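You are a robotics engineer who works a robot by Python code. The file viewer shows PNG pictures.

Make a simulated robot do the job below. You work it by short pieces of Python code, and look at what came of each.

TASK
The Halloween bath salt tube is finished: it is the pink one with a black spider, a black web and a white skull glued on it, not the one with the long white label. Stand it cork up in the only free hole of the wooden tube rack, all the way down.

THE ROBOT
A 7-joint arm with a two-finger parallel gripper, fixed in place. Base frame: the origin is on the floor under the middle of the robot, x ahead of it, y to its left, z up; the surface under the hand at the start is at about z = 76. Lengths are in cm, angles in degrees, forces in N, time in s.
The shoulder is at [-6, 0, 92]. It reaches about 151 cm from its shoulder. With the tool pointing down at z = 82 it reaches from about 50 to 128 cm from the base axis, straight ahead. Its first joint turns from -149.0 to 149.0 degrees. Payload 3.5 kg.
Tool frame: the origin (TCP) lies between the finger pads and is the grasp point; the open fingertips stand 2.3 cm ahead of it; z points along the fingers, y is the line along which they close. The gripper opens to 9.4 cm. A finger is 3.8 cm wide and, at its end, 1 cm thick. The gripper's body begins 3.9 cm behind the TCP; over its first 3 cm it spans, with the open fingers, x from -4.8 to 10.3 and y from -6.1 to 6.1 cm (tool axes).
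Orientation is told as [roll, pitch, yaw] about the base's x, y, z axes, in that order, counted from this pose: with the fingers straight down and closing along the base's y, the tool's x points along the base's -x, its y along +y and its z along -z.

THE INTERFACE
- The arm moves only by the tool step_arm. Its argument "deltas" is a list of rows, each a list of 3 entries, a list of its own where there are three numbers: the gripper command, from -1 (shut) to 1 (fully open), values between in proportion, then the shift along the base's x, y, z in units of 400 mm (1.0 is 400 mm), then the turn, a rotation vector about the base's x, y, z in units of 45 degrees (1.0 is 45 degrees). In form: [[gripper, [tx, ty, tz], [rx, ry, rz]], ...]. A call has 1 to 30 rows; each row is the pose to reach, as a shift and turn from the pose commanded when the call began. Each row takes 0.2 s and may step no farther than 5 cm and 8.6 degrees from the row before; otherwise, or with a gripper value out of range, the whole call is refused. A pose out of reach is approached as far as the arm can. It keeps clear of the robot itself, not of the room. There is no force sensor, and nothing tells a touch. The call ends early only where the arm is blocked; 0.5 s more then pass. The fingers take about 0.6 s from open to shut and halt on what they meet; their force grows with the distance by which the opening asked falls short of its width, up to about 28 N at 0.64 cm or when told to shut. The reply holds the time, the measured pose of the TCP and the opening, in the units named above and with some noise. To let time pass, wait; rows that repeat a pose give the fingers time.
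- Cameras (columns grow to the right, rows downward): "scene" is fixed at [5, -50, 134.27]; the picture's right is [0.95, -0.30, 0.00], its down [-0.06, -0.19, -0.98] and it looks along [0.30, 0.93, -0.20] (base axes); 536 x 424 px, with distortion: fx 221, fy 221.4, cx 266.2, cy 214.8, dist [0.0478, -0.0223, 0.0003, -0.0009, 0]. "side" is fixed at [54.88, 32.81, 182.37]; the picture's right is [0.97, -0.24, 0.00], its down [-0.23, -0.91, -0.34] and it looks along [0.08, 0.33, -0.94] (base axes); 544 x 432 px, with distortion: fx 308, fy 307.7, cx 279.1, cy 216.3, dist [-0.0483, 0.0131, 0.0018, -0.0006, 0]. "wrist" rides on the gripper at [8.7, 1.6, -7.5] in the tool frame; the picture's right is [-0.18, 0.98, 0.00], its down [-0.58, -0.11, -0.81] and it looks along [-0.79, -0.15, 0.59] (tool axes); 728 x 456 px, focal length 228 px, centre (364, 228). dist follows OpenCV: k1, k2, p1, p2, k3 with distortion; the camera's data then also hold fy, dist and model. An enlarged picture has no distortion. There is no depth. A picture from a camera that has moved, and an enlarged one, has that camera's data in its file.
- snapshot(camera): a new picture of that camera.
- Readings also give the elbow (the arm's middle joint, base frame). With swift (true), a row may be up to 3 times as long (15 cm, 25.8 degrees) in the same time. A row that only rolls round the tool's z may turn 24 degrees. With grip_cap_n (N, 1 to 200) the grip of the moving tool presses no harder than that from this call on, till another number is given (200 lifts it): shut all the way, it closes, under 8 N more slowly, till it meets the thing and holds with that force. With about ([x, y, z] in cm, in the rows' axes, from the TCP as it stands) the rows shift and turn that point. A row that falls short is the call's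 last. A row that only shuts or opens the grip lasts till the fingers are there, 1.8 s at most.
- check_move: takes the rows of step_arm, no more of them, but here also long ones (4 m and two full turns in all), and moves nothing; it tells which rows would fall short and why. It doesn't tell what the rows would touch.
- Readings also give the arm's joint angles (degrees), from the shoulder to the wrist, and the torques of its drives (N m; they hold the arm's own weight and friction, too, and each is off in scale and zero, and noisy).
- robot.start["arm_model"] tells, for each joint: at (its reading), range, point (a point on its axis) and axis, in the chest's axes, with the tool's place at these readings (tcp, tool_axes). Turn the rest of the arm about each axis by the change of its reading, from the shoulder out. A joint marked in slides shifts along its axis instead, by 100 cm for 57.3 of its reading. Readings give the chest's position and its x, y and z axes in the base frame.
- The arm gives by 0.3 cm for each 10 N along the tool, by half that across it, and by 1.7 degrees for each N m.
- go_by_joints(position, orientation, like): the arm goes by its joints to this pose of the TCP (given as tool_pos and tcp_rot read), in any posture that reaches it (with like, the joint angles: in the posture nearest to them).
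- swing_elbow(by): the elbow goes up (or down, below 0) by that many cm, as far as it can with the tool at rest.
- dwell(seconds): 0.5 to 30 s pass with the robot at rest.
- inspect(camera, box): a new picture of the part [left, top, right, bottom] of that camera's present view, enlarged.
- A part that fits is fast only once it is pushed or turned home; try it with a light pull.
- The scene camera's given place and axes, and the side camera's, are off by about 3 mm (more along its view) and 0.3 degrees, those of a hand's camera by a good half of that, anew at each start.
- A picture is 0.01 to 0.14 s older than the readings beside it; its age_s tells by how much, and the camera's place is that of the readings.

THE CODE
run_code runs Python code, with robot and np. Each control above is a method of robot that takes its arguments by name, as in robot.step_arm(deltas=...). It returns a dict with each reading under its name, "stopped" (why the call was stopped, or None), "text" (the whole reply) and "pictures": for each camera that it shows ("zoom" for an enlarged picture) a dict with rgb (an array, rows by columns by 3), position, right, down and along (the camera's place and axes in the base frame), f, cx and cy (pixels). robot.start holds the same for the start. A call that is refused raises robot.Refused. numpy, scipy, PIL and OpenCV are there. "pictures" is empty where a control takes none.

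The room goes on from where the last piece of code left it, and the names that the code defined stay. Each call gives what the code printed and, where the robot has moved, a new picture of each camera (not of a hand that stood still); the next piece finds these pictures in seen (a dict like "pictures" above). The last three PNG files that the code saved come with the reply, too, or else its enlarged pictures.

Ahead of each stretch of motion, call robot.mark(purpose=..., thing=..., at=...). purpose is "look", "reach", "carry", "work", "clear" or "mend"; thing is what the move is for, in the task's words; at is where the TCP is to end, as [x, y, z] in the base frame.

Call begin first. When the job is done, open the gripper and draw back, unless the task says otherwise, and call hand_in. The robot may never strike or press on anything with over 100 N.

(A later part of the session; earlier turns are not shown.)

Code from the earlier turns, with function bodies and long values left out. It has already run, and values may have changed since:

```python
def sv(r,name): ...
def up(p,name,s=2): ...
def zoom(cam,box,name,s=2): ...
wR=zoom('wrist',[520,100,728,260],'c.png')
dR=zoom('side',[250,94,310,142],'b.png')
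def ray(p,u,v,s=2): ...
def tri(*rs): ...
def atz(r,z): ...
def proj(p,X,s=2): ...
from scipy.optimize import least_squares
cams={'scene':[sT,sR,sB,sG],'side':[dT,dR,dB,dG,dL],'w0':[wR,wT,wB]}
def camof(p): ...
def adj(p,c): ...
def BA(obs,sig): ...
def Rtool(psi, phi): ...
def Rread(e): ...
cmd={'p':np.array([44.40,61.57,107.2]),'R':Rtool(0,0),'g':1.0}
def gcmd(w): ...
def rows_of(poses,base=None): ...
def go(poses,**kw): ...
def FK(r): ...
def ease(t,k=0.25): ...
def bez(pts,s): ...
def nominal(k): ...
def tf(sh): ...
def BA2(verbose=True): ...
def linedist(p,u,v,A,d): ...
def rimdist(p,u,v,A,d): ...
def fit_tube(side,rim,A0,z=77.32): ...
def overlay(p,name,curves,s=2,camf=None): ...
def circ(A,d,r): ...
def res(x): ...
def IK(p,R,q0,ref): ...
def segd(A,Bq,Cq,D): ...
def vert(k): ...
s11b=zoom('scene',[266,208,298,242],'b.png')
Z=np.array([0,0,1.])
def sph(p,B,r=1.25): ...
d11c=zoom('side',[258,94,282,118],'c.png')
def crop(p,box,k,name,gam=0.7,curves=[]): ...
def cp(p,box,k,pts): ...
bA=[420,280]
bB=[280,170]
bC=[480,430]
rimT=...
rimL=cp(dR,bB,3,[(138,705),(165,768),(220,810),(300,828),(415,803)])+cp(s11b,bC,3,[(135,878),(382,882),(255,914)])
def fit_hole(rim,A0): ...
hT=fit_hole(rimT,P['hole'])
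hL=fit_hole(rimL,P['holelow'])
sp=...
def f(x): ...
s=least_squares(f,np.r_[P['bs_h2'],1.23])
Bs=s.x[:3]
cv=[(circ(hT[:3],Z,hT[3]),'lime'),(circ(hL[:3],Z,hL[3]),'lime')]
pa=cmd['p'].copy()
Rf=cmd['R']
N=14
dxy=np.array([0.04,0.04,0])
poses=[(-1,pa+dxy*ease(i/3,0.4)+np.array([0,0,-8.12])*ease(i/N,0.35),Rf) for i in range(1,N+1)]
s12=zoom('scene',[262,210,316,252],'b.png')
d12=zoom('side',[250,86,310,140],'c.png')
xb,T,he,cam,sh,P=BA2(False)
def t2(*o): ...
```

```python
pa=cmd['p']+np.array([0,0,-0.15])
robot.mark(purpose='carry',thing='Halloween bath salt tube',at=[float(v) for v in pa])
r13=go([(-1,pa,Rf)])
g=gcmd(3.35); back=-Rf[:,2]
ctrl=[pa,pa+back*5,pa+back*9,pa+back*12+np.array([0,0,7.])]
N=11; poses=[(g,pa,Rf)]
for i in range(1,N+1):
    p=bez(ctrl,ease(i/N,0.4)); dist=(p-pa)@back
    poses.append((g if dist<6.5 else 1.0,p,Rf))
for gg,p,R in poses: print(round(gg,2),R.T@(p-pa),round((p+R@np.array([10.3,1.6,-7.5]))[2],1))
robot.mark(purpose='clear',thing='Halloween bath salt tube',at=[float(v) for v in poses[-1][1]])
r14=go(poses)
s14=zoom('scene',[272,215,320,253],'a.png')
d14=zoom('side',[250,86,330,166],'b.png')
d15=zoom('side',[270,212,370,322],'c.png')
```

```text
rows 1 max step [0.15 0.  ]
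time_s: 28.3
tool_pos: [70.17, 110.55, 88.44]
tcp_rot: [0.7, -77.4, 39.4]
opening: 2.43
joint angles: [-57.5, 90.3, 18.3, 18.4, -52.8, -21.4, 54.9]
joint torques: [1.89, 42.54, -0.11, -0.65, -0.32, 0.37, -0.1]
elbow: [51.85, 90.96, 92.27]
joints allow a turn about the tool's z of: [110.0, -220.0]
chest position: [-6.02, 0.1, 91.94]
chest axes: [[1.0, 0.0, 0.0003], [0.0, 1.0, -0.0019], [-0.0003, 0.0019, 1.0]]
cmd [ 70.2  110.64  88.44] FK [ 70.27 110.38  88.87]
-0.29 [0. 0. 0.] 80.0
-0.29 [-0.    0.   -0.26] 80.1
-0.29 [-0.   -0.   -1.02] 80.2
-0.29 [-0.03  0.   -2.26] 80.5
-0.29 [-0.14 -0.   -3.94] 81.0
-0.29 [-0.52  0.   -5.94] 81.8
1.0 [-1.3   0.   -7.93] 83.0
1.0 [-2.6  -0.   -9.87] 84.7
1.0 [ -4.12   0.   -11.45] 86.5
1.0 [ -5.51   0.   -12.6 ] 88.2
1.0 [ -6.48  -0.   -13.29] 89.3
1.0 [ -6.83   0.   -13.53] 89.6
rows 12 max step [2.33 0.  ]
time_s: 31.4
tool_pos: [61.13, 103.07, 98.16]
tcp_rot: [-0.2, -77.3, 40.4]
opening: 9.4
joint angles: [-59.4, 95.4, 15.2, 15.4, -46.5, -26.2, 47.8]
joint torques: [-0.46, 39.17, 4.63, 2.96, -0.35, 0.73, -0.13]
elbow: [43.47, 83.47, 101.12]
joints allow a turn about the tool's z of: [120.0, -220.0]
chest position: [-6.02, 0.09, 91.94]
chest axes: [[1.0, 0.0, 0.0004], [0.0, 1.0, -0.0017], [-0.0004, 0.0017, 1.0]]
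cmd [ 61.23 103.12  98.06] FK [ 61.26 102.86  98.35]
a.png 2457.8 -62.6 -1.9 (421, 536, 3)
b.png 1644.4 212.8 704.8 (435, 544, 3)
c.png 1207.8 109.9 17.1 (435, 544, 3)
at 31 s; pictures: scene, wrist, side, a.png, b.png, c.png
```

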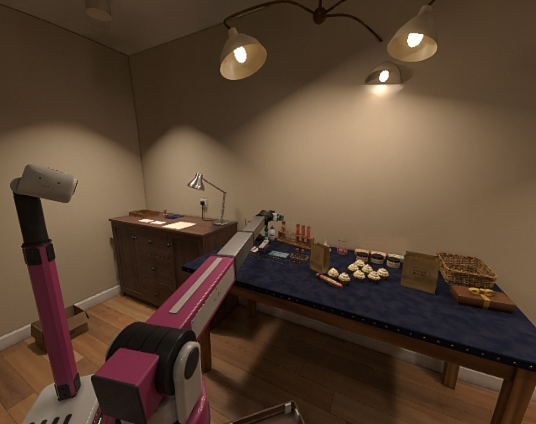

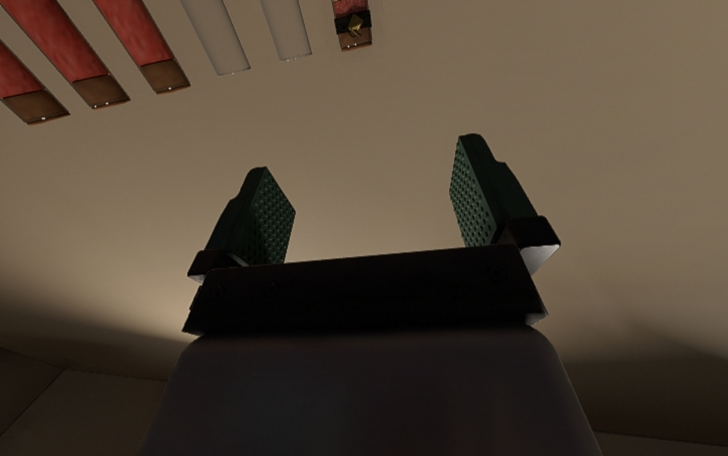

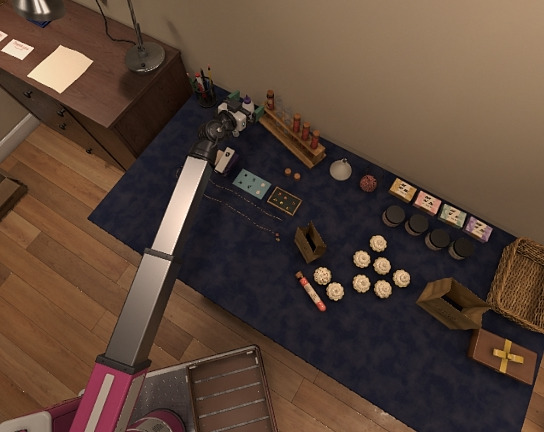

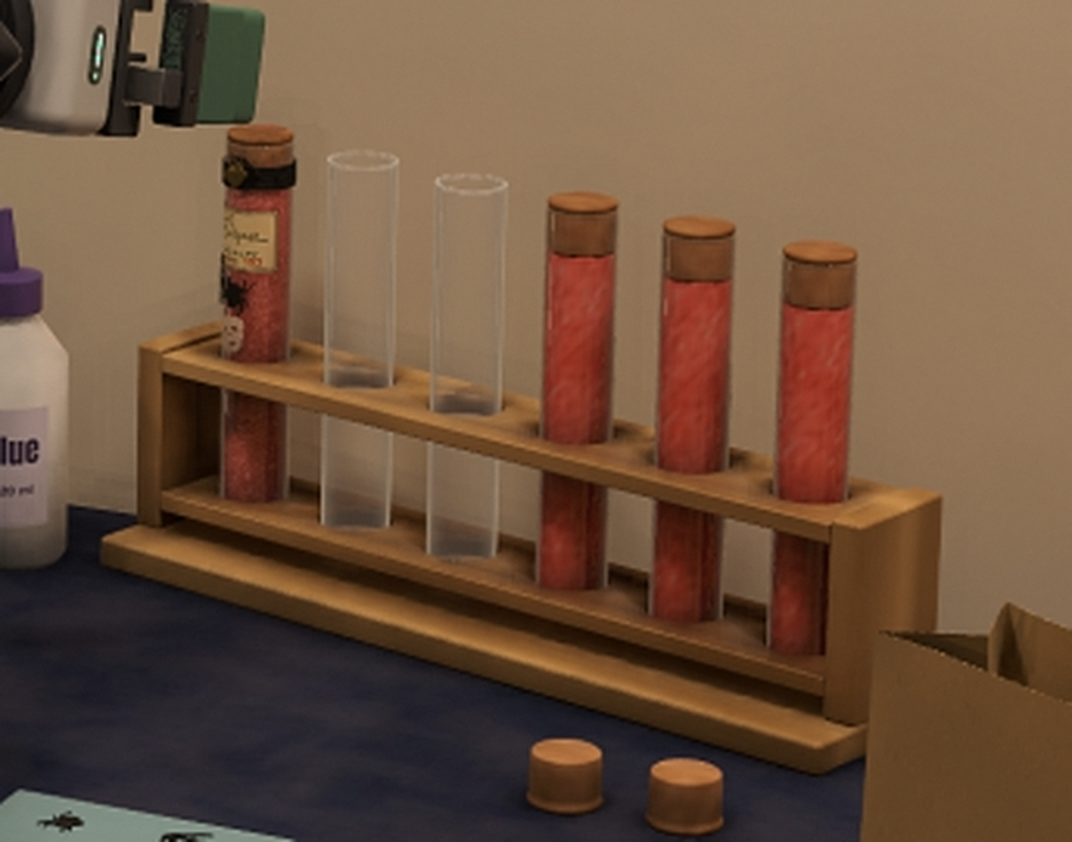

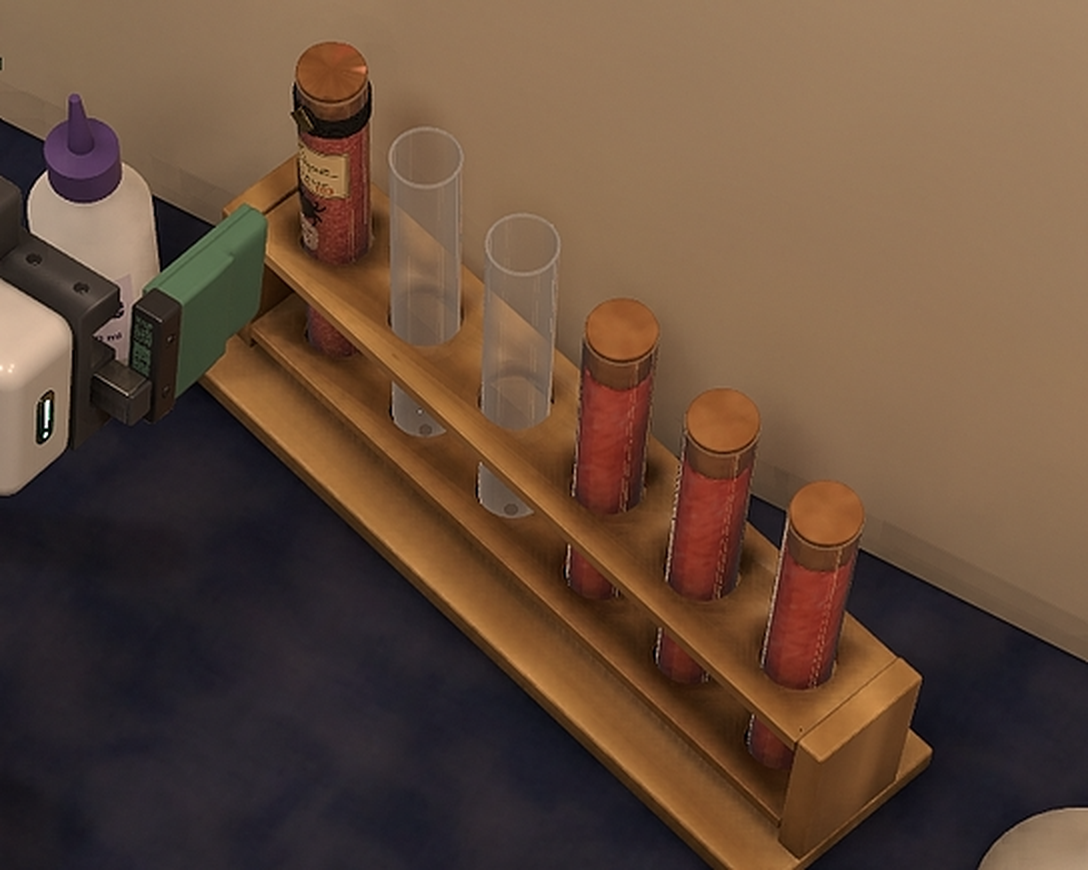

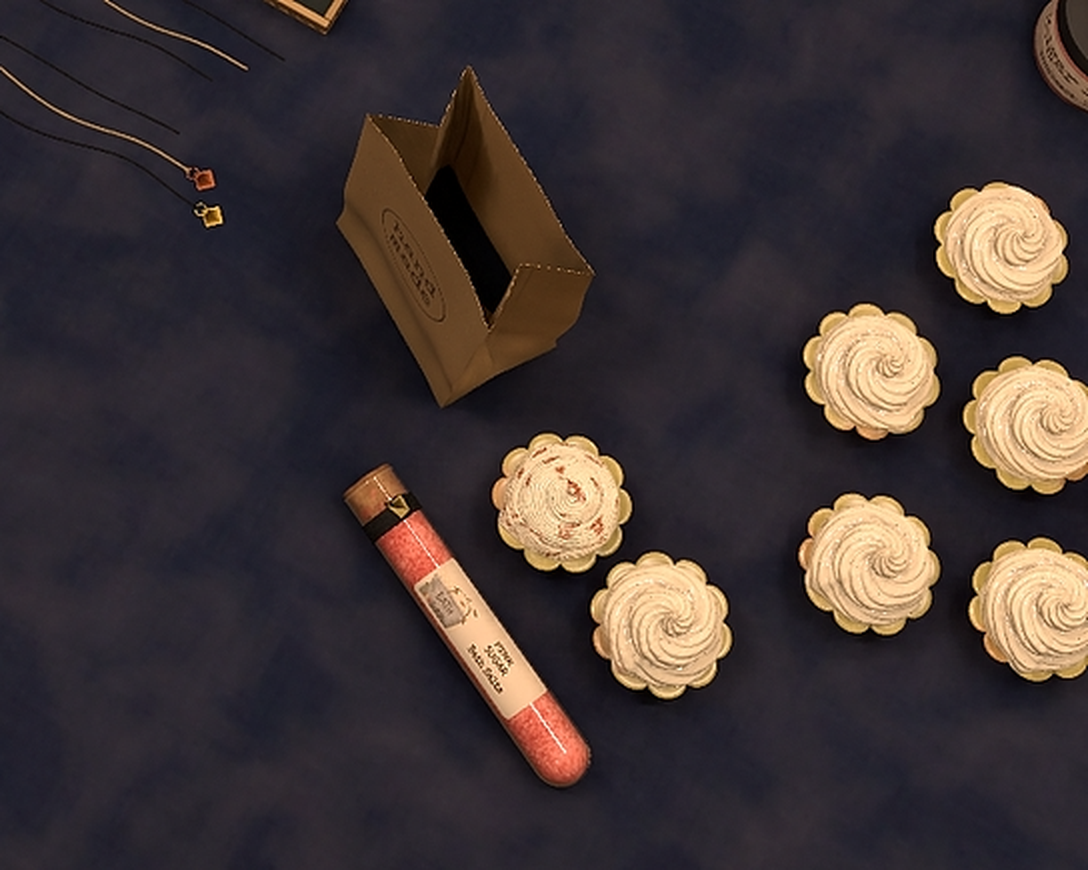

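```python
cams['scene']+=[s14]; cams['side']+=[d14]
s15=zoom('scene',[240,212,300,262],'a.png')
xb,T,he,cam,sh,P=BA2(False)
print('tube top',t2((s14,260,133),(d14,332,71)))
print('c3',t2((s14,583,201),(d14,622,329)))
print('c4',t2((s14,699,225),(d14,722,420)))
```

```text
a.png 1869.2 235.9 23.3 (421, 536, 3)
scene [ 0.07  0.27  0.01 -0.31  0.18 -0.2 ] side [ 0.04 -0.07 -0.01 -0.11  0.01 -0.  ] he [-0.27  0.04  0.24  0.2  -0.17 -0.12] stops [-0.05 -0.01  0.02  0.03  0.   -0.02  0.02  0.04  0.01  0.03 -0.02  0.03
  0.01  0.02 -0.01 -0.01  0.01 -0.01 -0.01 -0.01 -0.02  0.01 -0.01  0.01
  0.01 -0.07  0.01 -0.    0.01 -0.01  0.    0.   -0.01  0.    0.    0.  ]
shape [ 2.64 -4.83  2.16  3.92  2.6  -3.98  4.69  1.86  2.29  0.1 ]
tube top (array([ 71.33, 111.43,  92.44]), [0.0, 0.0])
c3 (array([78.15, 98.89, 92.4 ]), [0.02, 0.02])
c4 (array([80.38, 94.65, 92.43]), [0.04, 0.04])
at 31 s; pictures: a.png
```

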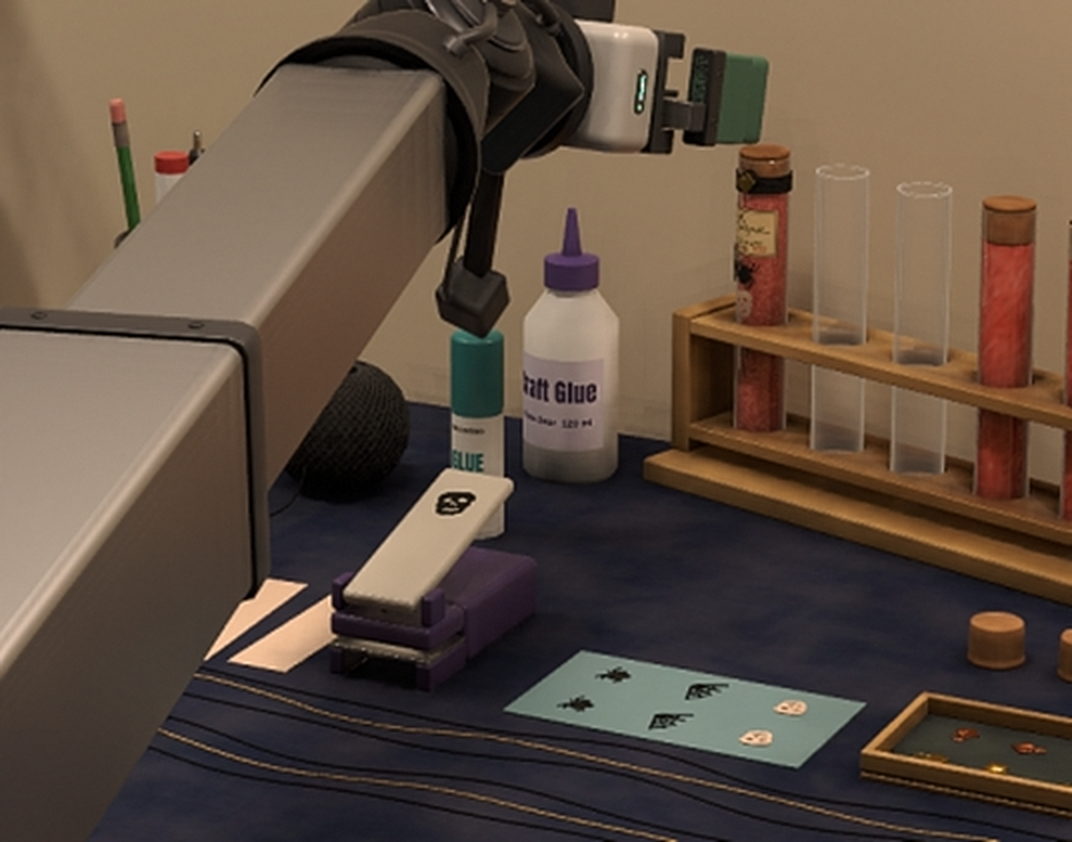

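Request:
hand_in()

```text
Handed in.
```

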